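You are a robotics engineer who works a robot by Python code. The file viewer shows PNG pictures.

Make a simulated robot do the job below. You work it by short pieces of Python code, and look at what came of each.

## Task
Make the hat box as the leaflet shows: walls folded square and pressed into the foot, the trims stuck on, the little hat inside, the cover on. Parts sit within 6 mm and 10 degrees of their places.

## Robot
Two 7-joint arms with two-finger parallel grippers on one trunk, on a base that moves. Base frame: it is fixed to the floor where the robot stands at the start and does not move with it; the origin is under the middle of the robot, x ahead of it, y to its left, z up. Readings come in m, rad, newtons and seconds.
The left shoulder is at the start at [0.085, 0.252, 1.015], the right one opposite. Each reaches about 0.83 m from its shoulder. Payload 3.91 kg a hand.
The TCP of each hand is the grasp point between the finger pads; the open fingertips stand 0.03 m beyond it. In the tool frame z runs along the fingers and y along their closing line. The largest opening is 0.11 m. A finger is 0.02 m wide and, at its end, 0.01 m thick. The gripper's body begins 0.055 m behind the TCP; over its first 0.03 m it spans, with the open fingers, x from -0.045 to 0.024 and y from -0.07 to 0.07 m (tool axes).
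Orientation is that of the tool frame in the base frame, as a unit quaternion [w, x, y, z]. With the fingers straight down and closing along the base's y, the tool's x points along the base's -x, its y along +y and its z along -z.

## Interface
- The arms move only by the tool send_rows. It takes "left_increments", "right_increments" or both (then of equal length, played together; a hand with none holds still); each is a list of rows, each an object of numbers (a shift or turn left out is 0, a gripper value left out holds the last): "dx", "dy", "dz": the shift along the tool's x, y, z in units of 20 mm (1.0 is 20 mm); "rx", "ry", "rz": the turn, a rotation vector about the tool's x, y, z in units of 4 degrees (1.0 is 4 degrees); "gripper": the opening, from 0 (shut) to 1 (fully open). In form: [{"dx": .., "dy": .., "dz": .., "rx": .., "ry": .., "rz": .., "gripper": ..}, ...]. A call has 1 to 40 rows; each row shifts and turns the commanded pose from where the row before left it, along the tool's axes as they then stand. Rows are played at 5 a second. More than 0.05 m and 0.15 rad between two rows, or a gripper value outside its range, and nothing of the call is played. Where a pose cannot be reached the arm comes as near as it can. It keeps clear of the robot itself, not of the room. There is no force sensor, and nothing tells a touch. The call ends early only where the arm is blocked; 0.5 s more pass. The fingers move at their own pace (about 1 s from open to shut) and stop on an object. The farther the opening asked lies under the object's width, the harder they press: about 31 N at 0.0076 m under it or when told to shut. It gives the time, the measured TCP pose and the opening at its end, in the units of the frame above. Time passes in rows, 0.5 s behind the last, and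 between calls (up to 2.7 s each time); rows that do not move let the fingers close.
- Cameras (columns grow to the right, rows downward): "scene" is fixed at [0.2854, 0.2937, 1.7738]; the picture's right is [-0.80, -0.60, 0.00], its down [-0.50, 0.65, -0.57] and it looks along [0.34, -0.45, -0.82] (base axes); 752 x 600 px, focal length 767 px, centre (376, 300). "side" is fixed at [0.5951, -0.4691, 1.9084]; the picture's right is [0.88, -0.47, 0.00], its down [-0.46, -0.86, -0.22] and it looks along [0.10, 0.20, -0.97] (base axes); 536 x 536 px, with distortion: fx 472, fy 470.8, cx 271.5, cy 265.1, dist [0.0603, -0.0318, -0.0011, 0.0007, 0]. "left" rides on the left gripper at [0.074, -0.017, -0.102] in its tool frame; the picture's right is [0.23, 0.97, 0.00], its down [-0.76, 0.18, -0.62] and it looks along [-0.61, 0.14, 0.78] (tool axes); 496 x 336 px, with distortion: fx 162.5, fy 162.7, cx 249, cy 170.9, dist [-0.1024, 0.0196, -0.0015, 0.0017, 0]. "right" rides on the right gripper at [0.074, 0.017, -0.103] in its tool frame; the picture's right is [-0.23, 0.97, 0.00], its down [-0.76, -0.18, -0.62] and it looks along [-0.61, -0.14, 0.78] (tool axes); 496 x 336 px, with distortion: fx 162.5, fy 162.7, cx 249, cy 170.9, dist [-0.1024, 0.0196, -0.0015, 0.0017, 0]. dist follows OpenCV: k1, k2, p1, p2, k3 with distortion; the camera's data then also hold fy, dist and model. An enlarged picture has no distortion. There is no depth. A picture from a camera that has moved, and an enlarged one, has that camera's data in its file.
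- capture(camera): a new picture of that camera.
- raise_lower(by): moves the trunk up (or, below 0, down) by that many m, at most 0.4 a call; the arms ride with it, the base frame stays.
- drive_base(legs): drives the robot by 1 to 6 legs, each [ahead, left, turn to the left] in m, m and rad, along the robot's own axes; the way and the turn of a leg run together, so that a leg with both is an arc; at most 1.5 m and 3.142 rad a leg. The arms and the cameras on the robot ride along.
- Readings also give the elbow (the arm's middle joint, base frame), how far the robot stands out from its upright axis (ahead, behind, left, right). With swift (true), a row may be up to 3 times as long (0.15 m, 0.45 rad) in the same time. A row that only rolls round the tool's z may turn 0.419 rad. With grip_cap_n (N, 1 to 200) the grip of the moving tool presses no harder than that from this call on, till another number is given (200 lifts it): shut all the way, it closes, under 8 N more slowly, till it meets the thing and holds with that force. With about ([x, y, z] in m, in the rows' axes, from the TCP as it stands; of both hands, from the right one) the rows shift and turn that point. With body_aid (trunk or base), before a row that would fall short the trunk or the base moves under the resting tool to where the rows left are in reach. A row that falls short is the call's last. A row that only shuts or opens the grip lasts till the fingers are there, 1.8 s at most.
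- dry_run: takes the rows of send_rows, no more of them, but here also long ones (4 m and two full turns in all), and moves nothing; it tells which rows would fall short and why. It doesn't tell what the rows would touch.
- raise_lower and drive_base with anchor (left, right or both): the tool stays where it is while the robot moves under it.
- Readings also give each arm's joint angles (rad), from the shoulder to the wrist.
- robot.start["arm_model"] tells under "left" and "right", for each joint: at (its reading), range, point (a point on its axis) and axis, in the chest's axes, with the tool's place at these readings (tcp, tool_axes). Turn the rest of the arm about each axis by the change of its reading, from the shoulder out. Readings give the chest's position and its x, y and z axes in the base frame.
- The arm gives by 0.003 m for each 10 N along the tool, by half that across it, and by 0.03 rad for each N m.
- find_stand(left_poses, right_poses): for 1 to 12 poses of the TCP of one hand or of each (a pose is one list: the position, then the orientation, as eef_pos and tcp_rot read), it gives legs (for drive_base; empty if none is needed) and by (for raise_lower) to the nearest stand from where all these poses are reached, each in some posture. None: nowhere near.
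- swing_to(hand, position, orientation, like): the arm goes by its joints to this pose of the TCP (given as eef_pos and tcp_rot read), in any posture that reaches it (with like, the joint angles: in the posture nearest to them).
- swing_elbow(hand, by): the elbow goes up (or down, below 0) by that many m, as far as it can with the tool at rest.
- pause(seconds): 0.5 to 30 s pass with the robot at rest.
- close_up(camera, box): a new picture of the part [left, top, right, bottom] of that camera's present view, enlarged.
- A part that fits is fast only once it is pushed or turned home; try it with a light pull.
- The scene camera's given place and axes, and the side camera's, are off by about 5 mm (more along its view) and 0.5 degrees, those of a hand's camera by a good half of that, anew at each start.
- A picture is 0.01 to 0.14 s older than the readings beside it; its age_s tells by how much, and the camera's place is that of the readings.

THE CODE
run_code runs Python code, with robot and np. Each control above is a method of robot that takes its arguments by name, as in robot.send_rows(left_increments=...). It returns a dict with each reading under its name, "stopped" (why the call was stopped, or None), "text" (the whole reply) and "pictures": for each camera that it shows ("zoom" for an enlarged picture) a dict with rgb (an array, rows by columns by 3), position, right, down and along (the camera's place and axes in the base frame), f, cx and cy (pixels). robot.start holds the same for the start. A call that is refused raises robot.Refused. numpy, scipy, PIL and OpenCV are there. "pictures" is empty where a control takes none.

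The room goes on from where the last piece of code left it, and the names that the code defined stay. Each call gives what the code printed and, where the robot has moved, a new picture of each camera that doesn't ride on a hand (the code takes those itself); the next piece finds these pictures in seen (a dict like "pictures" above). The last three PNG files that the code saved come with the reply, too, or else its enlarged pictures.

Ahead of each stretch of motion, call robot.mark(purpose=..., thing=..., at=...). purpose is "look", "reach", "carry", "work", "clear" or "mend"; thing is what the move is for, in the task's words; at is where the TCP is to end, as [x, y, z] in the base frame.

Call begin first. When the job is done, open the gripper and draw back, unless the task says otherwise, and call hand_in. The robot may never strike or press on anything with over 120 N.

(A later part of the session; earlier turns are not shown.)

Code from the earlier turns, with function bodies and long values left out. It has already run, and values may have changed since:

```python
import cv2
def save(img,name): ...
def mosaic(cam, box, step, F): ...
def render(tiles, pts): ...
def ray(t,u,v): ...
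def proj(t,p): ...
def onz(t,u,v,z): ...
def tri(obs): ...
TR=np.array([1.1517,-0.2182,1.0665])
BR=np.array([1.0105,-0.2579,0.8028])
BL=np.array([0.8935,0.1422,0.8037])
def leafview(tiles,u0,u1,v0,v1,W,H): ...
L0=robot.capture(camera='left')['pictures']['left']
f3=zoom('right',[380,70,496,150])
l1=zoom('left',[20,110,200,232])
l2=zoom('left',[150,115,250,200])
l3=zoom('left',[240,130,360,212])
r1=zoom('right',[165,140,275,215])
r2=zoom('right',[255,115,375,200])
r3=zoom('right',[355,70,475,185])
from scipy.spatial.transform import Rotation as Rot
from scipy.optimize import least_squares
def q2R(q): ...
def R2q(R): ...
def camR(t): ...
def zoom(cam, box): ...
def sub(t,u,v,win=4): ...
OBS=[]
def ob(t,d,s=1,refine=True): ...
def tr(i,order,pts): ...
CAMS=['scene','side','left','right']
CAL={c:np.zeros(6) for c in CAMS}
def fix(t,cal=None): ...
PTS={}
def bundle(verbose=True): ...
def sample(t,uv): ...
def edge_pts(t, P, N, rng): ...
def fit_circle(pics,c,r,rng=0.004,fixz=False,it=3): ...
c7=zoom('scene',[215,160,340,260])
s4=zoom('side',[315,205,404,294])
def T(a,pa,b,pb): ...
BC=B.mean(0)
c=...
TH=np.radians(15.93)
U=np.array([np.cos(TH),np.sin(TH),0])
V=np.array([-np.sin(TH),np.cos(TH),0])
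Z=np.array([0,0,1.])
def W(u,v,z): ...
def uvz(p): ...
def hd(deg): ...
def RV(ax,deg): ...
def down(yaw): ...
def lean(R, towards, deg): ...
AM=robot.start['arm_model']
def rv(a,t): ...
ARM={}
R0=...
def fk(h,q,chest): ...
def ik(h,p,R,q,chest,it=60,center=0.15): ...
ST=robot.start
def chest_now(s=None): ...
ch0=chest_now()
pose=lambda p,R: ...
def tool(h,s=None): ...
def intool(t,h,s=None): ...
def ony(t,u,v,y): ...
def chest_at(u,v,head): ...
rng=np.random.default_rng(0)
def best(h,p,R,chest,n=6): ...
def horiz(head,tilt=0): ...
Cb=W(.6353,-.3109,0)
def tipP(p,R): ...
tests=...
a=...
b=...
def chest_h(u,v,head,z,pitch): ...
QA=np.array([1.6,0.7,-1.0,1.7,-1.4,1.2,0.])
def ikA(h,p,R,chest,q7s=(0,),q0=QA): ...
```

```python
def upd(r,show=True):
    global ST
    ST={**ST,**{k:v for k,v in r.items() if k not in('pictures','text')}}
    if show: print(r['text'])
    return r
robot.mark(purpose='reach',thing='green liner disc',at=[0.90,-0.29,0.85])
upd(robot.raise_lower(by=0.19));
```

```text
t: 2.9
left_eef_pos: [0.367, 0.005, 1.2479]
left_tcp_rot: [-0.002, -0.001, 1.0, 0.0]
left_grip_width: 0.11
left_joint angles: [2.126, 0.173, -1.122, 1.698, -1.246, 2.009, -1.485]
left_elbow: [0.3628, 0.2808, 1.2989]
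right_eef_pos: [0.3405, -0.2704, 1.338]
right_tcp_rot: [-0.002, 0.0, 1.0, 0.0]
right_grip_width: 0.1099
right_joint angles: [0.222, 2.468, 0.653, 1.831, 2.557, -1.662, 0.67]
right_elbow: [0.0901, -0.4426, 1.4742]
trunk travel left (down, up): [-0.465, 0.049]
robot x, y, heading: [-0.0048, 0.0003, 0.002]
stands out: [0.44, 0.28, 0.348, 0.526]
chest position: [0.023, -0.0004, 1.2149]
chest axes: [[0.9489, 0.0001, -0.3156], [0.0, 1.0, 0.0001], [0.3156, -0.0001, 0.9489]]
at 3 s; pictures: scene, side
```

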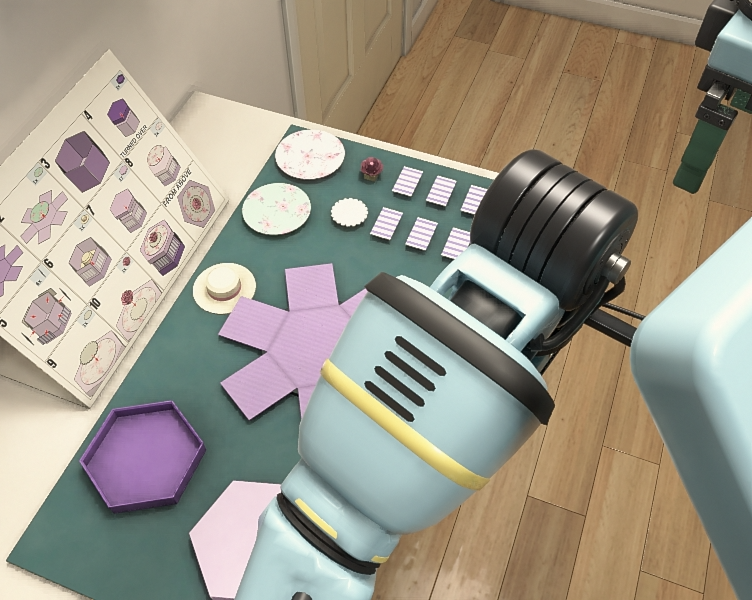

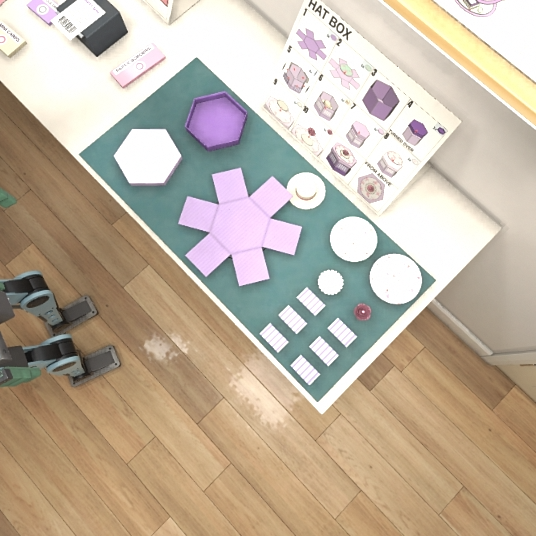

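```python
MOUNT={}
for h,t in (('left',L0),('right',R0)):
    tt=intool(t,h,robot.start); MOUNT[h]=(tt['position'],camR(tt)); print(h,tt['position'],tt['along'])
for t in [l1,l2,l3,r1,r2,r3,f3]: t['shot']=(t['cam'],0); t['w']=0.11
SIZE={'side':(536,536),'scene':(752,600),'left':(496,336),'right':(496,336)}
def zoom(cam, box):
    t=robot.close_up(camera=cam, box=[int(b) for b in box])['pictures']['zoom']; t['cam']=cam
    if cam in MOUNT: t['shot']=(cam,ST['t']); t['w']=ST[cam+'_grip_width']
    return t
def cap(cam):
    t=robot.capture(camera=cam)['pictures'][cam]; t['cam']=cam
    if cam in MOUNT: t['shot']=(cam,ST['t']); t['w']=ST[cam+'_grip_width']
    return t
def projd(t,p):
    d=np.atleast_2d(p)-np.array(t['position']); z=d@t['along']; x=d@t['right']/z; y=d@t['down']/z
    if 'dist' in t:
        k1,k2,p1,p2,k3=t['dist']; r2=x*x+y*y; s=1+k1*r2+k2*r2*r2
        x,y=x*s+2*p1*x*y+p2*(r2+2*x*x),y*s+p1*(r2+2*y*y)+2*p2*x*y
    return np.stack([t['f']*x+t['cx'],t.get('fy',t['f'])*y+t['cy']],-1)
def look(cam,P,margin=6,minw=None):
    t=cap(cam); uv=projd(fix(t),np.array(P)); Wd,H=SIZE[cam]
    lo=uv.min(0)-margin; hi=uv.max(0)+margin; c=(lo+hi)/2
    w=min(Wd,max(hi[0]-lo[0],(hi[1]-lo[1])*Wd/H,minw or Wd/6)); h=w*H/Wd
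    x=np.clip(c[0]-w/2,0,Wd-w); y=np.clip(c[1]-h/2,0,H-h)
    return zoom(cam,[x,y,x+w,y+h])
def toolpic(t):  # picture with its corrected camera in the tool frame
    p,R=MOUNT[t['cam']]; o=dict(t); o['position']=p; o['right'],o['down'],o['along']=R.T; o.pop('shot',None); return fix(o)
SH={}
def fix(t,cal=None,sh=None):
    c=(cal or CAL)[t['cam']]; R=camR(t); s=(SH if sh is None else sh).get(t.get('shot'))
    p=np.array(t['position'])
    if s is not None: p=p+s[:3]; R=Rot.from_rotvec(s[3:]).as_matrix()@R
    o=dict(t); o['position']=p+R@c[:3]; o['right'],o['down'],o['along']=(R@Rot.from_rotvec(c[3:]).as_matrix()).T
    return o
def show(t,name,pts=None,segs=None,s=2,gain=1,fx=fix):
    im=cv2.resize(np.clip(255*(np.asarray(t['rgb'])/255.)**(1/gain),0,255).astype(np.uint8),None,fx=s,fy=s,interpolation=cv2.INTER_CUBIC); tf=fx(t)
    px=lambda p:tuple(int(round(a)) for a in np.clip((projd(tf,p)[0]+.5)*s-.5,-1e4,1e4))
    for a,b in (segs or []): cv2.line(im,px(a),px(b),(255,0,0),1,cv2.LINE_AA)
    for k,p in (pts or {}).items():
        cv2.circle(im,px(p),4,(255,0,0),1); cv2.putText(im,str(k),(px(p)[0]+5,px(p)[1]-5),0,0.4,(255,255,0),1)
    save(im,name)
FOBS=[]
for t,sg,pts in [(l2,-1,[(415,90),(416,238)]),(l3,1,[(536,172),(469,292)]),(r1,-1,[(221,71),(298,218)]),(r2,1,[(481,58),(476,216)])]:
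    for sx,(u,v) in zip((1,-1),pts): FOBS.append((t,sx,sg,u/2-.25,v/2-.25))
FT=np.array([0.0096,0.029])
def bundle(verbose=True):
    global FT
    names=sorted({o[1] for o in OBS}); idx={n:i for i,n in enumerate(names)}
    P0=np.array([PTS[n] if n in PTS else tri([(fix(t),u,v) for t,k,u,v in OBS if k==n])[0] for n in names])
    pics={}
    for t,k,u,v in OBS: pics.setdefault(id(t),(t,[],[]));pics[id(t)][1].append(idx[k]);pics[id(t)][2].append((u,v))
    shots=sorted({t['shot'] for t,_,_ in pics.values() if 'shot' in t}); ns=len(shots)
    groups=[[idx[n] for n in names if n[0]==g] for g in 'btkf']
    def res(x):
        cal={c:x[6*i:6*i+6] for i,c in enumerate(CAMS)}; sh={k:x[26+6*i:32+6*i] for i,k in enumerate(shots)}; P=x[26+6*ns:].reshape(-1,3); r=[]
        for t,ii,uv in pics.values(): r.append(((proj(fix(t,cal,sh),P[ii])-np.array(uv))/0.6).ravel())
        for t,sx,sg,u,v in FOBS:
            p,R=MOUNT[t['cam']]; o=dict(t); o['position']=p; o['right'],o['down'],o['along']=R.T; o.pop('shot')
            r.append((proj(fix(o,cal,sh),np.array([sx*x[24],sg*t['w']/2,x[25]]))-[u,v])/1.2)
        for c in CAMS: r.append(cal[c]/((1 if c in('scene','side') else .6)*np.array([.004,.004,.009,.007,.007,.007])))
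        for k in shots: r.append(sh[k]/np.array([.0008]*3+[.0015]*3))
        r.append([(x[25]-0.0295)/0.001])
        for g in groups: r.append((P[g,2]-P[g,2].mean())/0.0003)
        return np.concatenate(r)
    x0=np.r_[np.concatenate([CAL[c] for c in CAMS]),FT,np.concatenate([SH.get(k,np.zeros(6)) for k in shots]),P0.ravel()]
    s=least_squares(res,x0,loss='soft_l1',x_scale=0.001,max_nfev=12); x=s.x
    for i,c in enumerate(CAMS): CAL[c]=x[6*i:6*i+6]
    FT=x[24:26]
    for i,k in enumerate(shots): SH[k]=x[26+6*i:32+6*i]
    for n in names: PTS[n]=x[26+6*ns:].reshape(-1,3)[idx[n]]
    sd_=np.sqrt(np.diag(np.linalg.inv(s.jac.T@s.jac)))
    if verbose:
        print('rms',np.sqrt(np.mean(s.fun**2)),'tip',FT)
        for i,c in enumerate(CAMS): print(c,CAL[c],sd_[6*i:6*i+6])
        for k in shots: print(k,SH[k])
        print('blank',np.mean([PTS[f'b{i}'] for i in range(12)],0),'sd',sd_[26+6*ns:29+6*ns])
bundle()
a=look('right',[PTS[k] for k in PTS if k[0] in 't']); show(a,'a1.png',{k:PTS[k] for k in PTS})
b=look('right',[PTS[k] for k in PTS if k[0] in 'bk']); show(b,'a2.png',{k:PTS[k] for k in PTS})
c=look('left',[PTS[k] for k in PTS if k[0] in 'tbk']); show(c,'a3.png',{k:PTS[k] for k in PTS})
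```

```text
left [ 0.0742 -0.0164 -0.1022] [-0.6067  0.1414  0.7822]
Traceback (most recent call last):
  File "code19", line 4, in <module>
    tt=intool(t,h,robot.start); MOUNT[h]=(tt['position'],camR(tt)); print(h,tt['position'],tt['along'])
  File "code16", line 5, in intool
    p,R=tool(h,s); o=dict(t); o['position']=R.T@(np.array(t['position'])-p)
                     ~~~~^^^
ValueError: dictionary update sequence element #0 has length 3; 2 is required
at 3 s; pictures: none, as the robot has not moved
```

```python
MOUNT={}
for h,t in (('left',l1),('right',r1)):
    tt=intool(t,h,robot.start); MOUNT[h]=(tt['position'],camR(tt)); print(h,tt['position'],tt['along'])
for t in [l1,l2,l3,r1,r2,r3,f3]: t['shot']=(t['cam'],0); t['w']=0.11
SIZE={'side':(536,536),'scene':(752,600),'left':(496,336),'right':(496,336)}
def zoom(cam, box):
    t=robot.close_up(camera=cam, box=[int(b) for b in box])['pictures']['zoom']; t['cam']=cam
    if cam in MOUNT: t['shot']=(cam,ST['t']); t['w']=ST[cam+'_grip_width']
    return t
def cap(cam):
    t=robot.capture(camera=cam)['pictures'][cam]; t['cam']=cam
    if cam in MOUNT: t['shot']=(cam,ST['t']); t['w']=ST[cam+'_grip_width']
    return t
def projd(t,p):
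    d=np.atleast_2d(p)-np.array(t['position']); z=d@t['along']; x=d@t['right']/z; y=d@t['down']/z
    if 'dist' in t:
        k1,k2,p1,p2,k3=t['dist']; r2=x*x+y*y; s=1+k1*r2+k2*r2*r2
        x,y=x*s+2*p1*x*y+p2*(r2+2*x*x),y*s+p1*(r2+2*y*y)+2*p2*x*y
    return np.stack([t['f']*x+t['cx'],t.get('fy',t['f'])*y+t['cy']],-1)
SH={}
def fix(t,cal=None,sh=None):
    c=(cal or CAL)[t['cam']]; R=camR(t); s=(SH if sh is None else sh).get(t.get('shot'))
    p=np.array(t['position'])
    if s is not None: p=p+s[:3]; R=Rot.from_rotvec(s[3:]).as_matrix()@R
    o=dict(t); o['position']=p+R@c[:3]; o['right'],o['down'],o['along']=(R@Rot.from_rotvec(c[3:]).as_matrix()).T
    return o
def toolpic(t):  # picture with its corrected camera in the tool frame
    p,R=MOUNT[t['cam']]; o=dict(t); o['position']=p; o['right'],o['down'],o['along']=R.T; o.pop('shot',None); return fix(o)
def look(cam,P,margin=6,minw=None,fx=fix):
    t=cap(cam); uv=projd(fx(t),np.array(P)); Wd,H=SIZE[cam]
    lo=uv.min(0)-margin; hi=uv.max(0)+margin; c=(lo+hi)/2
    w=min(Wd,max(hi[0]-lo[0],(hi[1]-lo[1])*Wd/H,minw or Wd/6)); h=w*H/Wd
    x=np.clip(c[0]-w/2,0,Wd-w); y=np.clip(c[1]-h/2,0,H-h)
    return zoom(cam,[x,y,x+w,y+h])
def show(t,name,pts=None,segs=None,s=2,gain=1,fx=fix):
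    im=cv2.resize(np.clip(255*(np.asarray(t['rgb'])/255.)**(1/gain),0,255).astype(np.uint8),None,fx=s,fy=s,interpolation=cv2.INTER_CUBIC); tf=fx(t)
    px=lambda p:tuple(int(round(a)) for a in np.clip((projd(tf,p)[0]+.5)*s-.5,-1e4,1e4))
    for a,b in (segs or []): cv2.line(im,px(a),px(b),(255,0,0),1,cv2.LINE_AA)
    for k,p in (pts or {}).items():
        cv2.circle(im,px(p),4,(255,0,0),1); cv2.putText(im,str(k),(px(p)[0]+5,px(p)[1]-5),0,0.4,(255,255,0),1)
    if name: save(im,name)
    return im
FOBS=[]
for t,sg,pts in [(l2,-1,[(415,90),(416,238)]),(l3,1,[(536,172),(469,292)]),(r1,-1,[(221,71),(298,218)]),(r2,1,[(481,58),(476,216)])]:
    for sx,(u,v) in zip((1,-1),pts): FOBS.append((t,sx,sg,u/2-.25,v/2-.25))
FT=np.array([0.0096,0.029])
def bundle(verbose=True):
    global FT
    names=sorted({o[1] for o in OBS}); idx={n:i for i,n in enumerate(names)}
    P0=np.array([PTS[n] if n in PTS else tri([(fix(t),u,v) for t,k,u,v in OBS if k==n])[0] for n in names])
    pics={}
    for t,k,u,v in OBS: pics.setdefault(id(t),(t,[],[]));pics[id(t)][1].append(idx[k]);pics[id(t)][2].append((u,v))
    shots=sorted({t['shot'] for t,_,_ in pics.values() if 'shot' in t}); ns=len(shots)
    groups=[[idx[n] for n in names if n[0]==g] for g in 'btkf']
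    def res(x):
        cal={c:x[6*i:6*i+6] for i,c in enumerate(CAMS)}; sh={k:x[26+6*i:32+6*i] for i,k in enumerate(shots)}; P=x[26+6*ns:].reshape(-1,3); r=[]
        for t,ii,uv in pics.values(): r.append(((proj(fix(t,cal,sh),P[ii])-np.array(uv))/0.6).ravel())
        for t,sx,sg,u,v in FOBS:
            p,R=MOUNT[t['cam']]; o=dict(t); o['position']=p; o['right'],o['down'],o['along']=R.T; o.pop('shot')
            r.append((proj(fix(o,cal,sh),np.array([sx*x[24],sg*t['w']/2,x[25]]))-[u,v])/1.2)
        for c in CAMS: r.append(cal[c]/((1 if c in('scene','side') else .6)*np.array([.004,.004,.009,.007,.007,.007])))
        for k in shots: r.append(sh[k]/np.array([.0008]*3+[.0015]*3))
        r.append([(x[25]-0.0295)/0.001])
        for g in groups: r.append((P[g,2]-P[g,2].mean())/0.0003)
        return np.concatenate(r)
    x0=np.r_[np.concatenate([CAL[c] for c in CAMS]),FT,np.concatenate([SH.get(k,np.zeros(6)) for k in shots]),P0.ravel()]
    s=least_squares(res,x0,loss='soft_l1',x_scale=0.001,max_nfev=12); x=s.x
    for i,c in enumerate(CAMS): CAL[c]=x[6*i:6*i+6]
    FT=x[24:26]
    for i,k in enumerate(shots): SH[k]=x[26+6*i:32+6*i]
    for n in names: PTS[n]=x[26+6*ns:].reshape(-1,3)[idx[n]]
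    sd_=np.sqrt(np.diag(np.linalg.inv(s.jac.T@s.jac)))
    if verbose:
        print('rms',np.sqrt(np.mean(s.fun**2)),'tip',FT)
        for i,c in enumerate(CAMS): print(c,CAL[c],sd_[6*i:6*i+6])
        for k in shots: print(k,SH[k])
        print('blank',np.mean([PTS[f'b{i}'] for i in range(12)],0),'sd',sd_[26+6*ns:29+6*ns])
bundle()
pa=look('right',[PTS[k] for k in PTS if k[0] in 't']); show(pa,'a1.png',{k:PTS[k] for k in PTS})
pb=look('right',[PTS[k] for k in PTS if k[0] in 'bk']); show(pb,'a2.png',{k:PTS[k] for k in PTS})
pc=look('left',[PTS[k] for k in PTS if k[0] in 'tbk']); show(pc,'a3.png',{k:PTS[k] for k in PTS})
```

```text
left [ 0.0742 -0.0164 -0.1022] [-0.6067  0.1414  0.7822]
right [ 0.0737  0.0152 -0.1021] [-0.6068 -0.1416  0.7821]
rms 0.5020834958727839 tip [0.0095 0.0281]
scene [0.0069 0.0021 0.0052 0.     0.0005 0.0006] [0.0024 0.0022 0.0037 0.0018 0.0019 0.0018]
side [0.0003 0.0007 0.002  0.0034 0.0023 0.0048] [0.0029 0.0027 0.0041 0.0025 0.0026 0.002 ]
left [-0.0001 -0.      0.0003 -0.      0.0003 -0.0008] [0.0004 0.0011 0.0013 0.0029 0.0021 0.0017]
right [ 0.0013  0.0004  0.0101 -0.0006 -0.0025  0.0006] [0.0004 0.0011 0.0013 0.0026 0.0025 0.0017]
('left', 0) [ 0.0001  0.0003 -0.0001  0.0001 -0.      0.    ]
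('right', 0) [ 0.     -0.0003  0.0006 -0.0007 -0.0002 -0.0001]
blank [ 0.6966 -0.1247  0.8194] sd [0.003  0.0013 0.003 ]
at 3 s; pictures: a1.png, a2.png, a3.png
```

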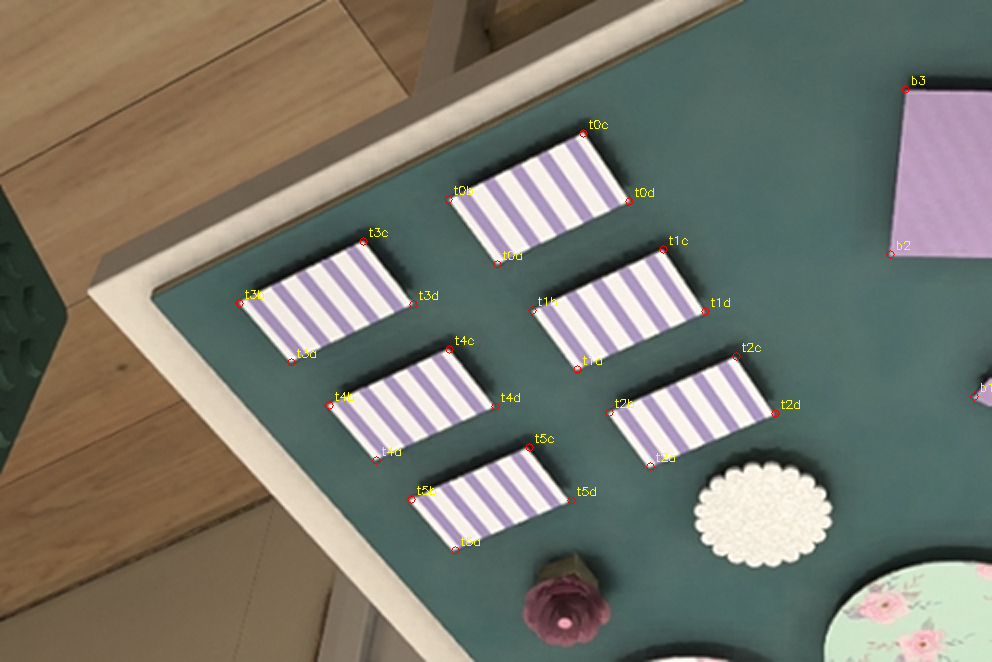

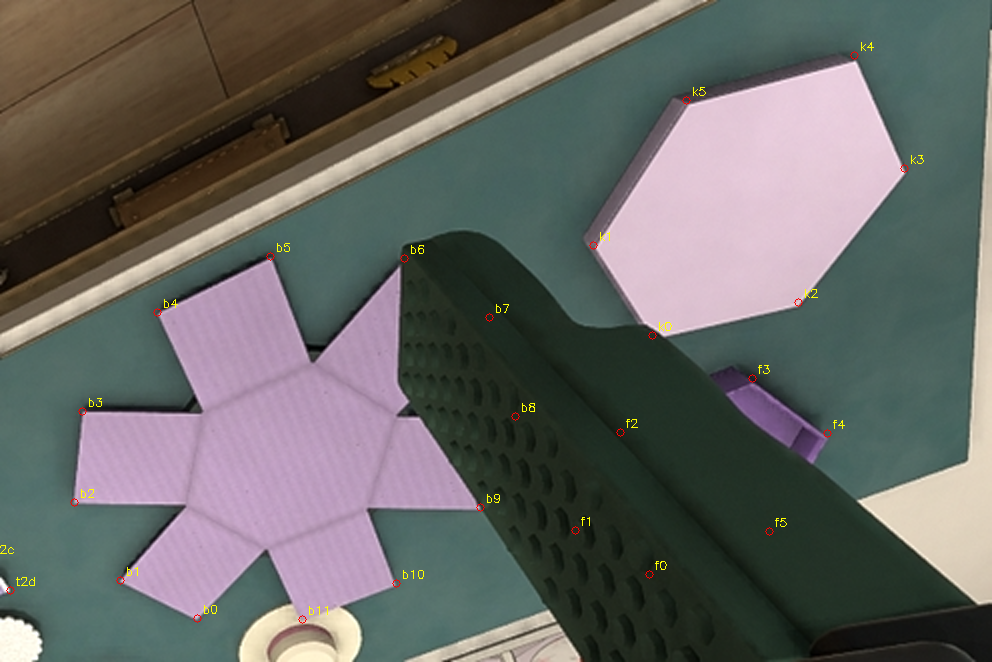

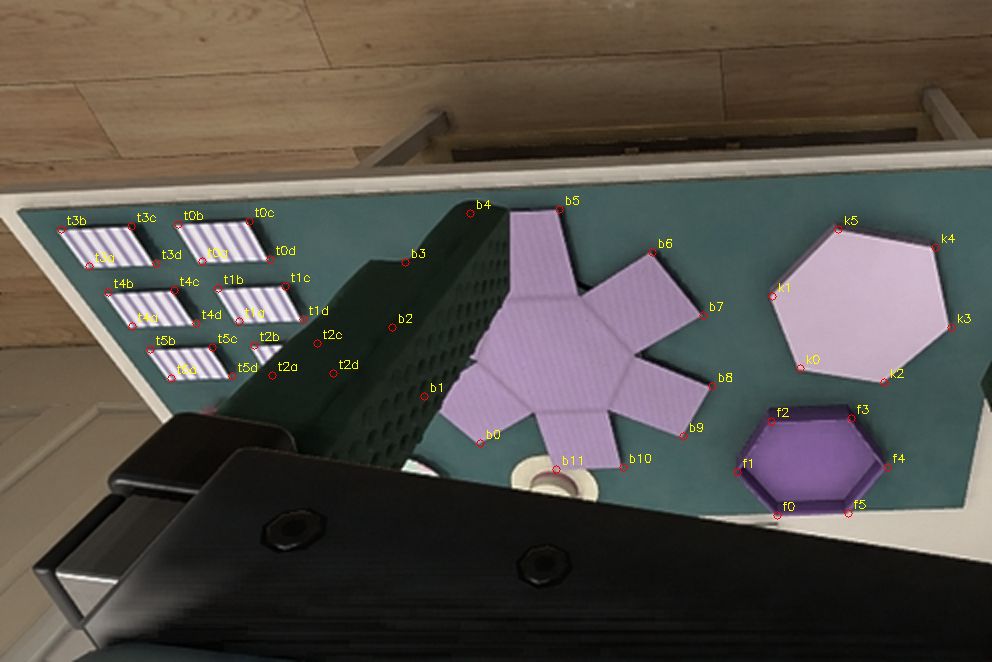

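```python
for h,t0_,t1_ in (('left',l1,pc),('right',r1,pa)):
    for t,s,q in ((t0_,robot.start,ARM[h]['at']),(t1_,ST,ST[h+'_joint angles'])):
        p,R,_,_=fk(h,q,chest_now(s)); p2,R2=tool(h,s)
        print(h,'fk',R.T@(t['position']-p),R.T@t['along'],R.T@t['right'],' read',R2.T@(t['position']-p2),R2.T@t['along'])
def auto(t,names):
    tf=fix(t); n=0
    for k in names:
        u,v=proj(tf,PTS[k]); u2,v2=sub(t,float(u),float(v))
        if (u2,v2)!=(float(u),float(v)): OBS.append((t,k,u2,v2)); n+=1
    return n
TN=lambda ii:[f't{i}{o}' for i in ii for o in 'abcd']
print(auto(pa,TN(range(6))+['b2','b3']),auto(pb,['b0','b1','b2','b3','b4','b5','b10','k2','k3']),auto(pc,TN([0,1,3,4,5])+['b0','b5','b6','b7','b8','b9','b10','k0','k1','k2','k3','k4']))
```

```text
left fk [ 0.0753 -0.0167 -0.1028] [-0.6065  0.1418  0.7823] [ 0.2274  0.9738 -0.0002]  read [ 0.0742 -0.0164 -0.1022] [-0.6067  0.1414  0.7822]
left fk [ 0.0754 -0.0173 -0.1024] [-0.6091  0.1402  0.7806] [0.226  0.9741 0.0014]  read [ 0.0741 -0.0157 -0.1021] [-0.6084  0.1412  0.781 ]
right fk [ 0.0745  0.0165 -0.102 ] [-0.6075 -0.1398  0.7819] [-0.2248  0.9744 -0.0004]  read [ 0.0737  0.0152 -0.1021] [-0.6068 -0.1416  0.7821]
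right fk [ 0.0735  0.0167 -0.1012] [-0.607  -0.1415  0.7821] [-0.2294  0.9734 -0.0019]  read [ 0.074   0.0172 -0.1016] [-0.6065 -0.1393  0.7828]
26 7 26
at 3 s; pictures: none, as the robot has not moved
```

```python
for h,sg in (('left',-1),('right',1)):
    al=np.array([-0.6072,-sg*0.1405,0.7820]); al/=np.linalg.norm(al); ri=np.cross(al,[0,0,1.]); ri/=np.linalg.norm(ri); ri*=np.sign(ri[1])
    MOUNT[h]=(np.array([0.0742,sg*0.0168,-0.1025]),np.stack([ri,np.cross(al,ri),al],1))
print(MOUNT)
x0,y0,h0=ST['robot x, y, heading']; tgt=W(0.247,-0.33,0); th=TH-h0
d=RV(Z,-np.degrees(h0))@(tgt-np.array([x0,y0,0]))
Vm=np.array([[np.sin(th),-(1-np.cos(th))],[1-np.cos(th),np.sin(th)]])/th
al=np.linalg.solve(Vm,d[:2]); print(tgt,al,th)
upd(robot.drive_base(legs=[[float(al[0]),float(al[1]),float(th)]]));
```

```text
{'left': (array([ 0.0742, -0.0168, -0.1025]), array([[ 0.2254, -0.7619, -0.6072],
       [ 0.9743,  0.1763,  0.1405],
       [-0.    , -0.6233,  0.782 ]])), 'right': (array([ 0.0742,  0.0168, -0.1025]), array([[-0.2254, -0.7619, -0.6072],
       [ 0.9743, -0.1763, -0.1405],
       [ 0.    , -0.6233,  0.782 ]]))}
[ 0.3281 -0.2495  0.    ] [ 0.2957 -0.2948] 0.2760309498426967
t: 6.5
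left_eef_pos: [0.6771, -0.1459, 1.2485]
left_tcp_rot: [0.0, -0.138, 0.99, 0.0]
left_grip_width: 0.11
left_joint angles: [2.129, 0.173, -1.121, 1.7, -1.246, 2.009, -1.485]
left_elbow: [0.5953, 0.1193, 1.2983]
right_eef_pos: [0.7244, -0.4184, 1.3374]
right_tcp_rot: [-0.002, -0.137, 0.991, 0.001]
right_grip_width: 0.1099
right_joint angles: [0.223, 2.466, 0.653, 1.833, 2.557, -1.662, 0.67]
right_elbow: [0.5332, -0.6556, 1.4762]
trunk travel left (down, up): [-0.464, 0.051]
robot x, y, heading: [0.324, -0.2518, 0.275]
stands out: [0.44, 0.28, 0.347, 0.527]
chest position: [0.3468, -0.2452, 1.2133]
chest axes: [[0.9136, 0.2568, -0.3154], [-0.2705, 0.9627, 0.0001], [0.3037, 0.0852, 0.9489]]
at 6 s; pictures: scene, side
```

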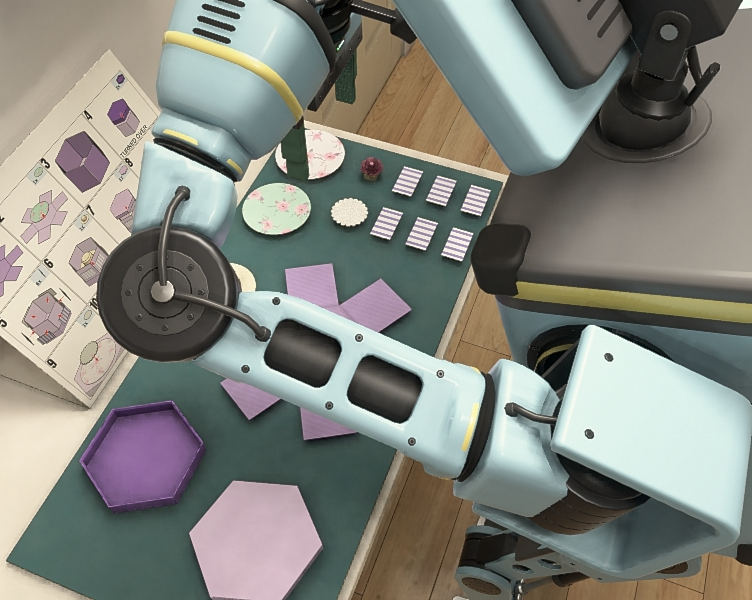

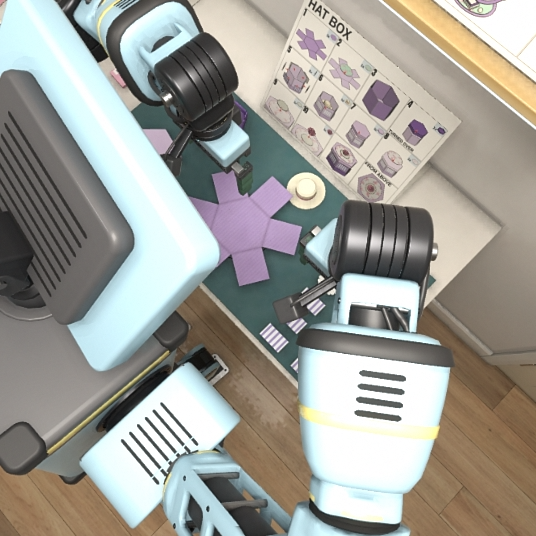

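```python
pa=look('right',[PTS[k] for k in PTS if k[0] in 't']+[[.92,-.285,.82],[.96,-.415,.82]]); show(pa,'a1.png',{k:PTS[k] for k in PTS})
pb=look('right',[PTS[k] for k in PTS if k[0] in 'bk']); show(pb,'a2.png',{k:PTS[k] for k in PTS})
pc=look('left',[PTS[k] for k in PTS if k[0] in 'bkf']); show(pc,'a3.png',{k:PTS[k] for k in PTS})
pd_=look('left',[PTS[k] for k in PTS if k[0] in 't'])
```

```text
at 6 s; pictures: a1.png, a2.png, a3.png
```

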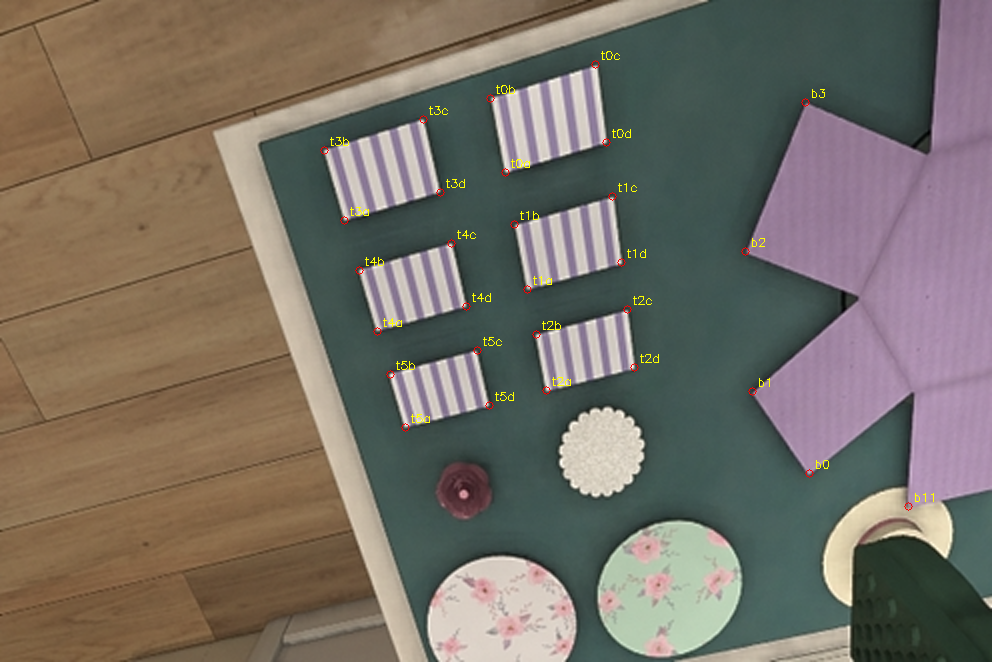

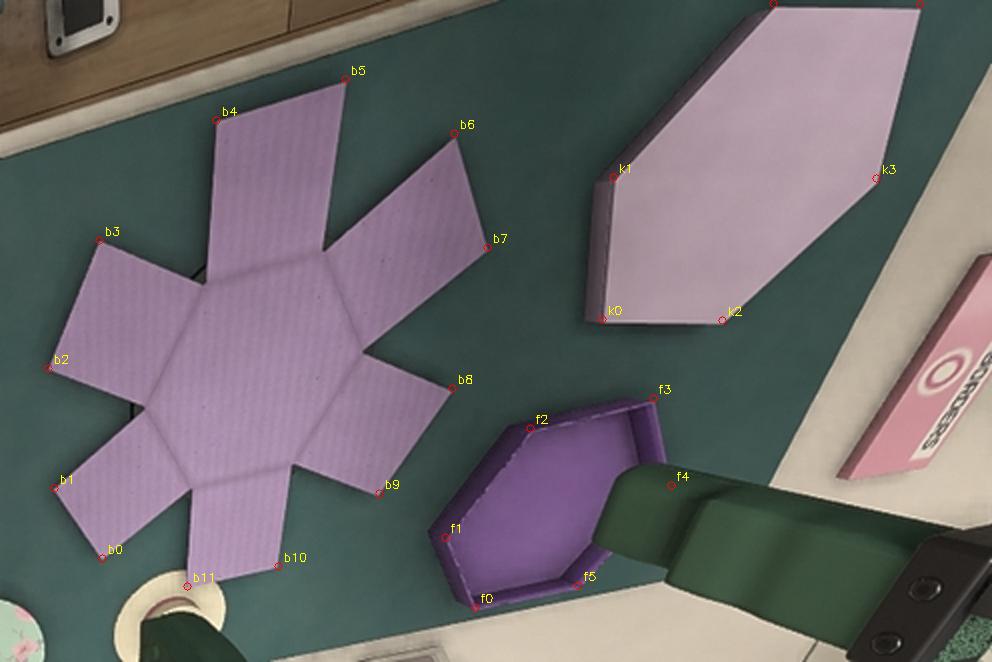

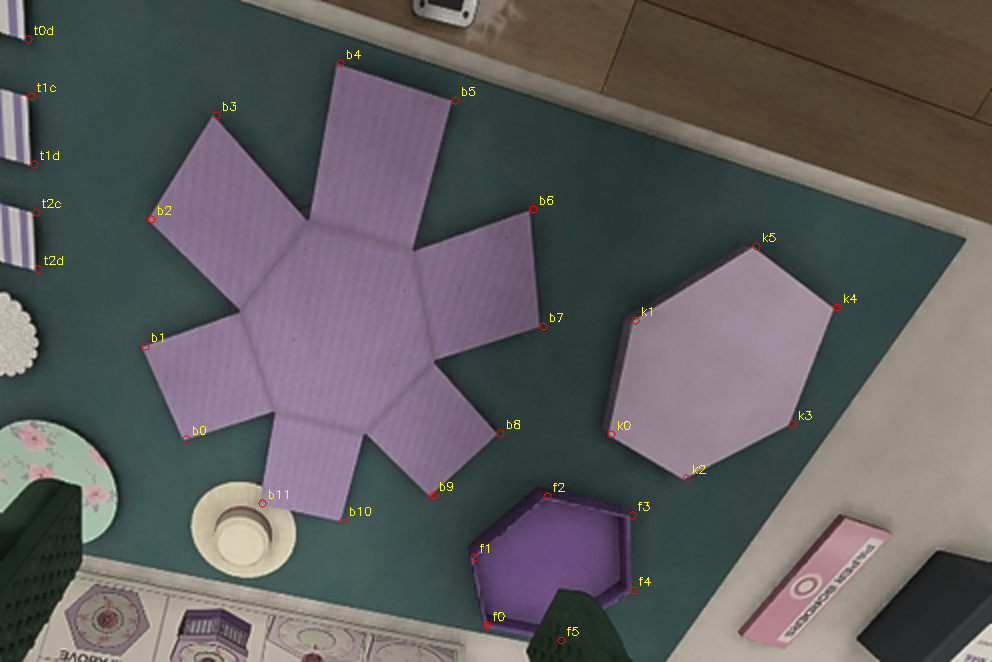

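```python
def sub(t,u,v,win=4,mx=3.0):
    g=cv2.cvtColor(np.asarray(t['rgb']),cv2.COLOR_RGB2GRAY)
    p=np.array([[[u,v]]],np.float32)
    try: cv2.cornerSubPix(g,p,(win,win),(-1,-1),(3,40,0.01))
    except Exception: return u,v
    if np.hypot(p[0,0,0]-u,p[0,0,1]-v)>mx: return u,v
    return float(p[0,0,0]),float(p[0,0,1])
BN=[f'b{i}' for i in range(12)]
print(auto(pa,TN(range(6))+BN[:4]),auto(pb,BN+['k2','k3']),auto(pc,BN+['k0','k2','k3','k4']),auto(pd_,TN(range(6))))
bundle()
BC=np.mean([PTS[k] for k in BN],0)
G,rG,_,_=fit_circle([c7,s4,pa],[0.9193,-0.2852,0.8209],0.056,0.004); print('green',uvz(G),rG,'blank',uvz(BC))
def campose(t):
    pm,Rm=MOUNT[t['cam']]; R=camR(t)@Rm.T; return np.array(t['position'])-R@pm,R
for h,t in (('left',pc),('right',pa)):
    print(campose(t)[0],tool(h)[0],fk(h,ST[h+'_joint angles'],chest_now())[0])
ch=chest_now()
for yaw in (0,45,90,135,180,-135,-90,-45):
    print(yaw,[ (lambda o:(round(float(o[0]),2),o[1].round(2)))(ikA('right',*tipP(p,down(yaw)),ch,(-1.8,1.8))) for p in (G-0.025*hd(yaw),BC-0.025*hd(yaw))])
```

```text
28 14 16 12
rms 0.5504951195219164 tip [0.0095 0.0281]
scene [ 0.0082  0.0008  0.0049 -0.0007 -0.0007  0.0012] [0.0019 0.0018 0.002  0.0015 0.0016 0.0014]
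side [0.0017 0.0021 0.0015 0.0043 0.0019 0.005 ] [0.0025 0.0026 0.0021 0.0024 0.0023 0.0016]
left [ 0.0004 -0.0002  0.0005 -0.      0.001  -0.0001] [0.0003 0.0011 0.0013 0.0019 0.0016 0.0014]
right [-0.0006  0.0009  0.0109 -0.0001 -0.0009 -0.0007] [0.0003 0.001  0.0013 0.0017 0.0017 0.0014]
('left', 0) [ 0.0005 -0.0006 -0.0001 -0.0003 -0.0004 -0.0002]
('left', 2.9) [-0.0001  0.0003  0.      0.0004  0.0001 -0.0004]
('left', 6.5) [-0.0003  0.0002  0.0003  0.0002  0.0002  0.0002]
('right', 0) [-0.      0.      0.0008  0.0001 -0.0002 -0.0013]
('right', 2.9) [-0.0001  0.      0.0002 -0.0001  0.0003  0.0008]
('right', 6.5) [-0.0002  0.0005 -0.0005 -0.     -0.      0.0009]
blank [ 0.6973 -0.1253  0.8188] sd [0.0012 0.0009 0.0021]
green [ 0.8061 -0.5271  0.8199] 0.05602507939001438 blank [ 0.6361 -0.3119  0.8188]
[ 0.6772 -0.147   1.2482] [ 0.6771 -0.1459  1.2485] [ 0.6766 -0.1451  1.2471]
[ 0.726  -0.4201  1.3382] [ 0.7244 -0.4184  1.3374] [ 0.7243 -0.419   1.3365]
0 [(0.58, array([ 1.49,  0.56, -1.45,  1.41, -1.89,  1.42, -2.29])), (0.51, array([ 1.49,  0.19, -1.65,  1.75, -1.99,  1.49, -1.55]))]
45 [(0.08, array([ 1.09,  0.38, -0.72,  1.38, -2.4 ,  1.79,  2.92])), (0.51, array([ 1.48,  0.24, -1.63,  1.77, -2.  ,  1.5 , -2.37]))]
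90 [(0.6, array([ 1.51,  0.55, -1.45,  1.28, -1.86,  1.41,  2.3 ])), (0.12, array([ 1.15,  0.21, -1.23,  1.73, -2.28,  1.79,  2.88]))]
135 [(0.6, array([ 1.52,  0.49, -1.43,  1.17, -1.86,  1.41,  1.47])), (0.53, array([ 1.5 ,  0.22, -1.62,  1.65, -1.96,  1.47,  2.24]))]
180 [(0.6, array([ 1.53,  0.43, -1.44,  1.12, -1.86,  1.41,  0.69])), (0.54, array([ 1.51,  0.17, -1.62,  1.58, -1.95,  1.47,  1.44]))]
-135 [(0.59, array([ 1.53,  0.41, -1.45,  1.15, -1.87,  1.41, -0.05])), (0.52, array([ 1.51,  0.12, -1.63,  1.56, -1.95,  1.47,  0.68]))]
-90 [(0.58, array([ 1.51,  0.44, -1.44,  1.25, -1.89,  1.43, -0.77])), (0.51, array([ 1.5 ,  0.11, -1.63,  1.6 , -1.97,  1.48, -0.05]))]
-45 [(0.59, array([ 1.51,  0.5 , -1.47,  1.36, -1.88,  1.42, -1.5 ])), (0.5, array([ 1.48,  0.14, -1.63,  1.68, -1.99,  1.51, -0.79]))]
at 6 s; pictures: none, as the robot has not moved
```

```python
ch=chest_now(); print(uvz(ch[0]))
pG=G+0.026*U; pG[2]=0.90
m,qG,P=ikA('right',pG,down(0),ch,(-1.8,)); print(m,qG)
q0=np.array(ST['right_joint angles']); p0=tool('right')[0]
for s in np.linspace(0,1,11):
    t,R,_,P=fk('right',q0+s*(qG-q0),ch); d=(pG-p0)/np.linalg.norm(pG-p0)
    print(round(s,1),uvz(t).round(2),uvz(P[5]).round(2),uvz(P[3]).round(2),round(np.linalg.norm(np.cross(t-p0,d)),2))
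Cb=BC*[1,1,0]
for h,a,yaw in [('right',-60,-60),('left',120,-60),('right',180,0),('left',0,0),('right',0,0),('left',180,0),('left',60,60),('right',-120,60)]:
    o=[]
    for r_,z_ in ((.155,.81),(.065,.885)):
        m,q,P=ikA(h,*tipP(Cb+r_*hd(a)+z_*Z,lean(down(yaw),a,15)),ch,(-1.8,1.8)); o.append((round(float(m),2),q.round(2)))
    print(h,a,o)
```

```text
[ 0.2662 -0.331   1.2133]
0.5204381417256734 [ 1.6052  0.4631 -1.4298  1.1941 -1.8127  1.4867 -2.4225]
0.0 [ 0.58 -0.6   1.34] [ 0.58 -0.6   1.53] [ 0.33 -0.78  1.47] 0.0
0.1 [ 0.67 -0.73  1.36] [ 0.58 -0.72  1.52] [ 0.3  -0.83  1.43] 0.16
0.2 [ 0.72 -0.87  1.38] [ 0.57 -0.83  1.48] [ 0.28 -0.87  1.37] 0.3
0.3 [ 0.74 -0.97  1.37] [ 0.57 -0.91  1.41] [ 0.28 -0.9   1.31] 0.4
0.4 [ 0.77 -1.01  1.33] [ 0.59 -0.95  1.33] [ 0.3  -0.91  1.24] 0.45
0.5 [ 0.82 -0.97  1.27] [ 0.63 -0.95  1.24] [ 0.33 -0.91  1.18] 0.43
0.6 [ 0.87 -0.86  1.2 ] [ 0.69 -0.91  1.17] [ 0.38 -0.9   1.14] 0.34
0.7 [ 0.88 -0.71  1.11] [ 0.74 -0.84  1.12] [ 0.43 -0.86  1.11] 0.22
0.8 [ 0.87 -0.58  1.01] [ 0.79 -0.74  1.09] [ 0.49 -0.82  1.09] 0.1
0.9 [ 0.83 -0.52  0.93] [ 0.82 -0.63  1.08] [ 0.54 -0.77  1.1 ] 0.02
1.0 [ 0.83 -0.53  0.9 ] [ 0.83 -0.53  1.09] [ 0.58 -0.71  1.12] 0.0
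right -60 [(0.67, array([ 1.41,  0.55, -1.43,  1.54, -1.73,  1.33, -1.15])), (0.58, array([ 1.52,  0.45, -1.43,  1.74, -1.71,  1.43, -0.84]))]
left 120 [(0.19, array([ 1.51,  0.91, -1.87,  2.33, -2.31,  1.1 , -2.6 ])), (0.28, array([ 1.59,  0.66, -1.64,  2.24, -2.05,  1.3 , -2.57]))]
right 180 [(0.36, array([ 1.57,  0.  , -2.02,  2.15, -2.29,  1.57, -0.86])), (0.42, array([ 1.77,  0.13, -1.83,  2.1 , -2.06,  1.51, -1.11]))]
left 0 [(0.26, array([ 1.57, -0.14, -1.57,  0.49, -1.61,  1.53, -2.51])), (0.49, array([ 1.72,  0.2 , -1.66,  1.35, -1.46,  1.52, -1.99]))]
right 0 [(-0.15, array([ 1.57, -0.4 , -1.54,  0.05, -1.63,  1.52, -2.69])), (0.48, array([ 1.72,  0.07, -1.66,  1.23, -1.46,  1.52, -1.99]))]
left 180 [(0.25, array([ 1.62,  0.1 , -2.08,  2.26, -2.33,  1.54, -0.81])), (0.31, array([ 1.76,  0.25, -1.84,  2.2 , -2.09,  1.51, -1.12]))]
left 60 [(0.67, array([ 1.4 ,  0.65, -1.41,  1.58, -1.72,  1.33, -1.21])), (0.58, array([ 1.51,  0.56, -1.41,  1.81, -1.69,  1.43, -0.89]))]
right -120 [(0.22, array([ 1.44,  0.78, -1.78,  2.29, -2.31,  1.19, -2.55])), (0.34, array([ 1.55,  0.53, -1.59,  2.17, -2.07,  1.36, -2.53]))]
at 6 s; pictures: none, as the robot has not moved
```

```python
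pG=G+0.027*U; pG[2]=0.925
m,qG,P=ikA('right',pG,down(0),ch,(-1.8,))
robot.mark(purpose='reach',thing='green liner disc',at=[float(pG[0]),float(pG[1]),0.847])
try:
    upd(robot.swing_to(hand='right',position=[float(x) for x in pG],orientation=R2q(down(0)),like=[float(x) for x in qG]))
except robot.Refused as e: print('refused',e)
```

```text
t: 13.3
left_eef_pos: [0.6757, -0.1455, 1.2487]
left_tcp_rot: [0.0, -0.138, 0.99, 0.0]
left_grip_width: 0.11
left_joint angles: [2.129, 0.171, -1.121, 1.698, -1.246, 2.011, -1.485]
left_elbow: [0.5971, 0.1186, 1.2971]
right_eef_pos: [0.9461, -0.2777, 0.925]
right_tcp_rot: [0.0, -0.138, 0.99, 0.0]
right_grip_width: 0.1099
right_joint angles: [1.669, 0.476, -1.473, 1.22, -1.756, 1.496, -2.403]
right_elbow: [0.7542, -0.5253, 1.1427]
trunk travel left (down, up): [-0.464, 0.051]
robot x, y, heading: [0.3241, -0.2519, 0.275]
stands out: [0.641, 0.28, 0.348, 0.449]
chest position: [0.3463, -0.2457, 1.2141]
chest axes: [[0.9138, 0.2567, -0.3147], [-0.2705, 0.9627, -0.0002], [0.3029, 0.0853, 0.9492]]
at 13 s; pictures: scene, side
```

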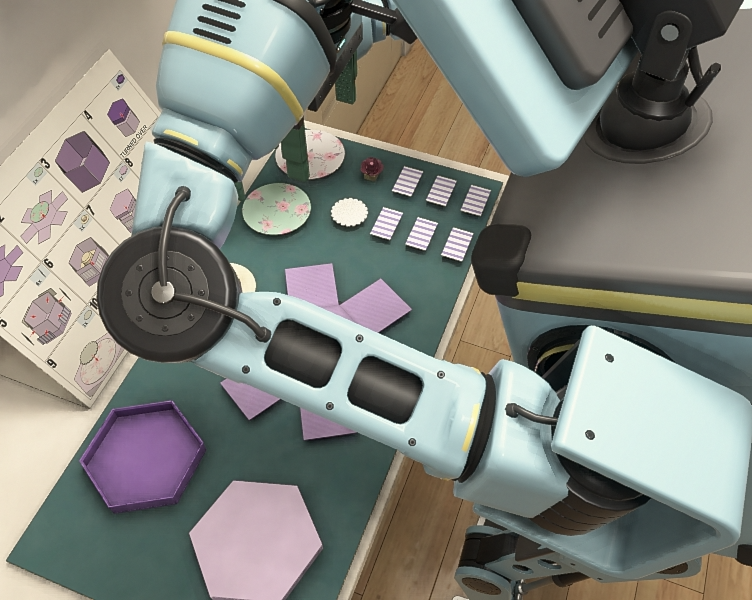

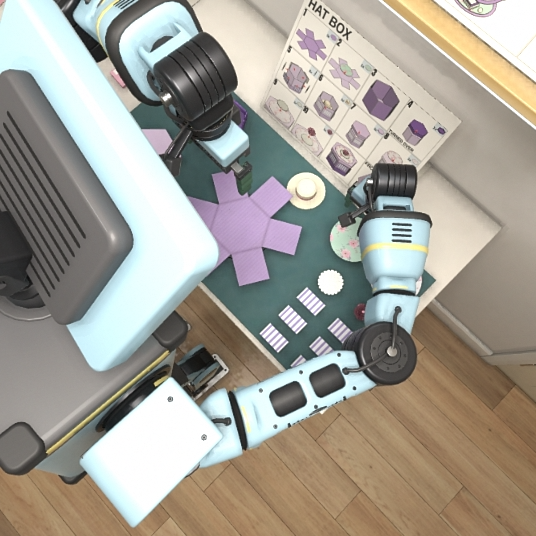

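```python
def circ(c,r,n=24): a=np.linspace(0,2*np.pi,n+1); return np.asarray(c)+r*np.stack([np.cos(a),np.sin(a),0*a],1)
def loop(P): return [(P[i],P[i+1]) for i in range(len(P)-1)]
pa=look('right',circ(G,.06)); show(pa,'a1.png',segs=loop(circ(G,rG,48)))
pb=look('right',[PTS[k] for k in TN([1,2,4,5])]+[[.818,-.35,.82],[.8456,-.447,.84]]); show(pb,'a2.png',{k:PTS[k] for k in PTS})
pc=look('right',[PTS[k] for k in BN[:4]+BN[10:]]); show(pc,'a3.png',{k:PTS[k] for k in PTS})
print(campose(pa)[0],pG)
print(fit_circle([pa],G,rG,0.004,fixz=True),G)
```

```text
[ 0.9464 -0.278   0.9258] [ 0.9457 -0.2782  0.925 ]
(array([ 0.9207, -0.2845,  0.8199]), np.float64(0.05645669842659228), np.float64(4.4835185657378374e-05), 90) [ 0.9198 -0.2857  0.8199]
at 13 s; pictures: a1.png, a2.png, a3.png
```

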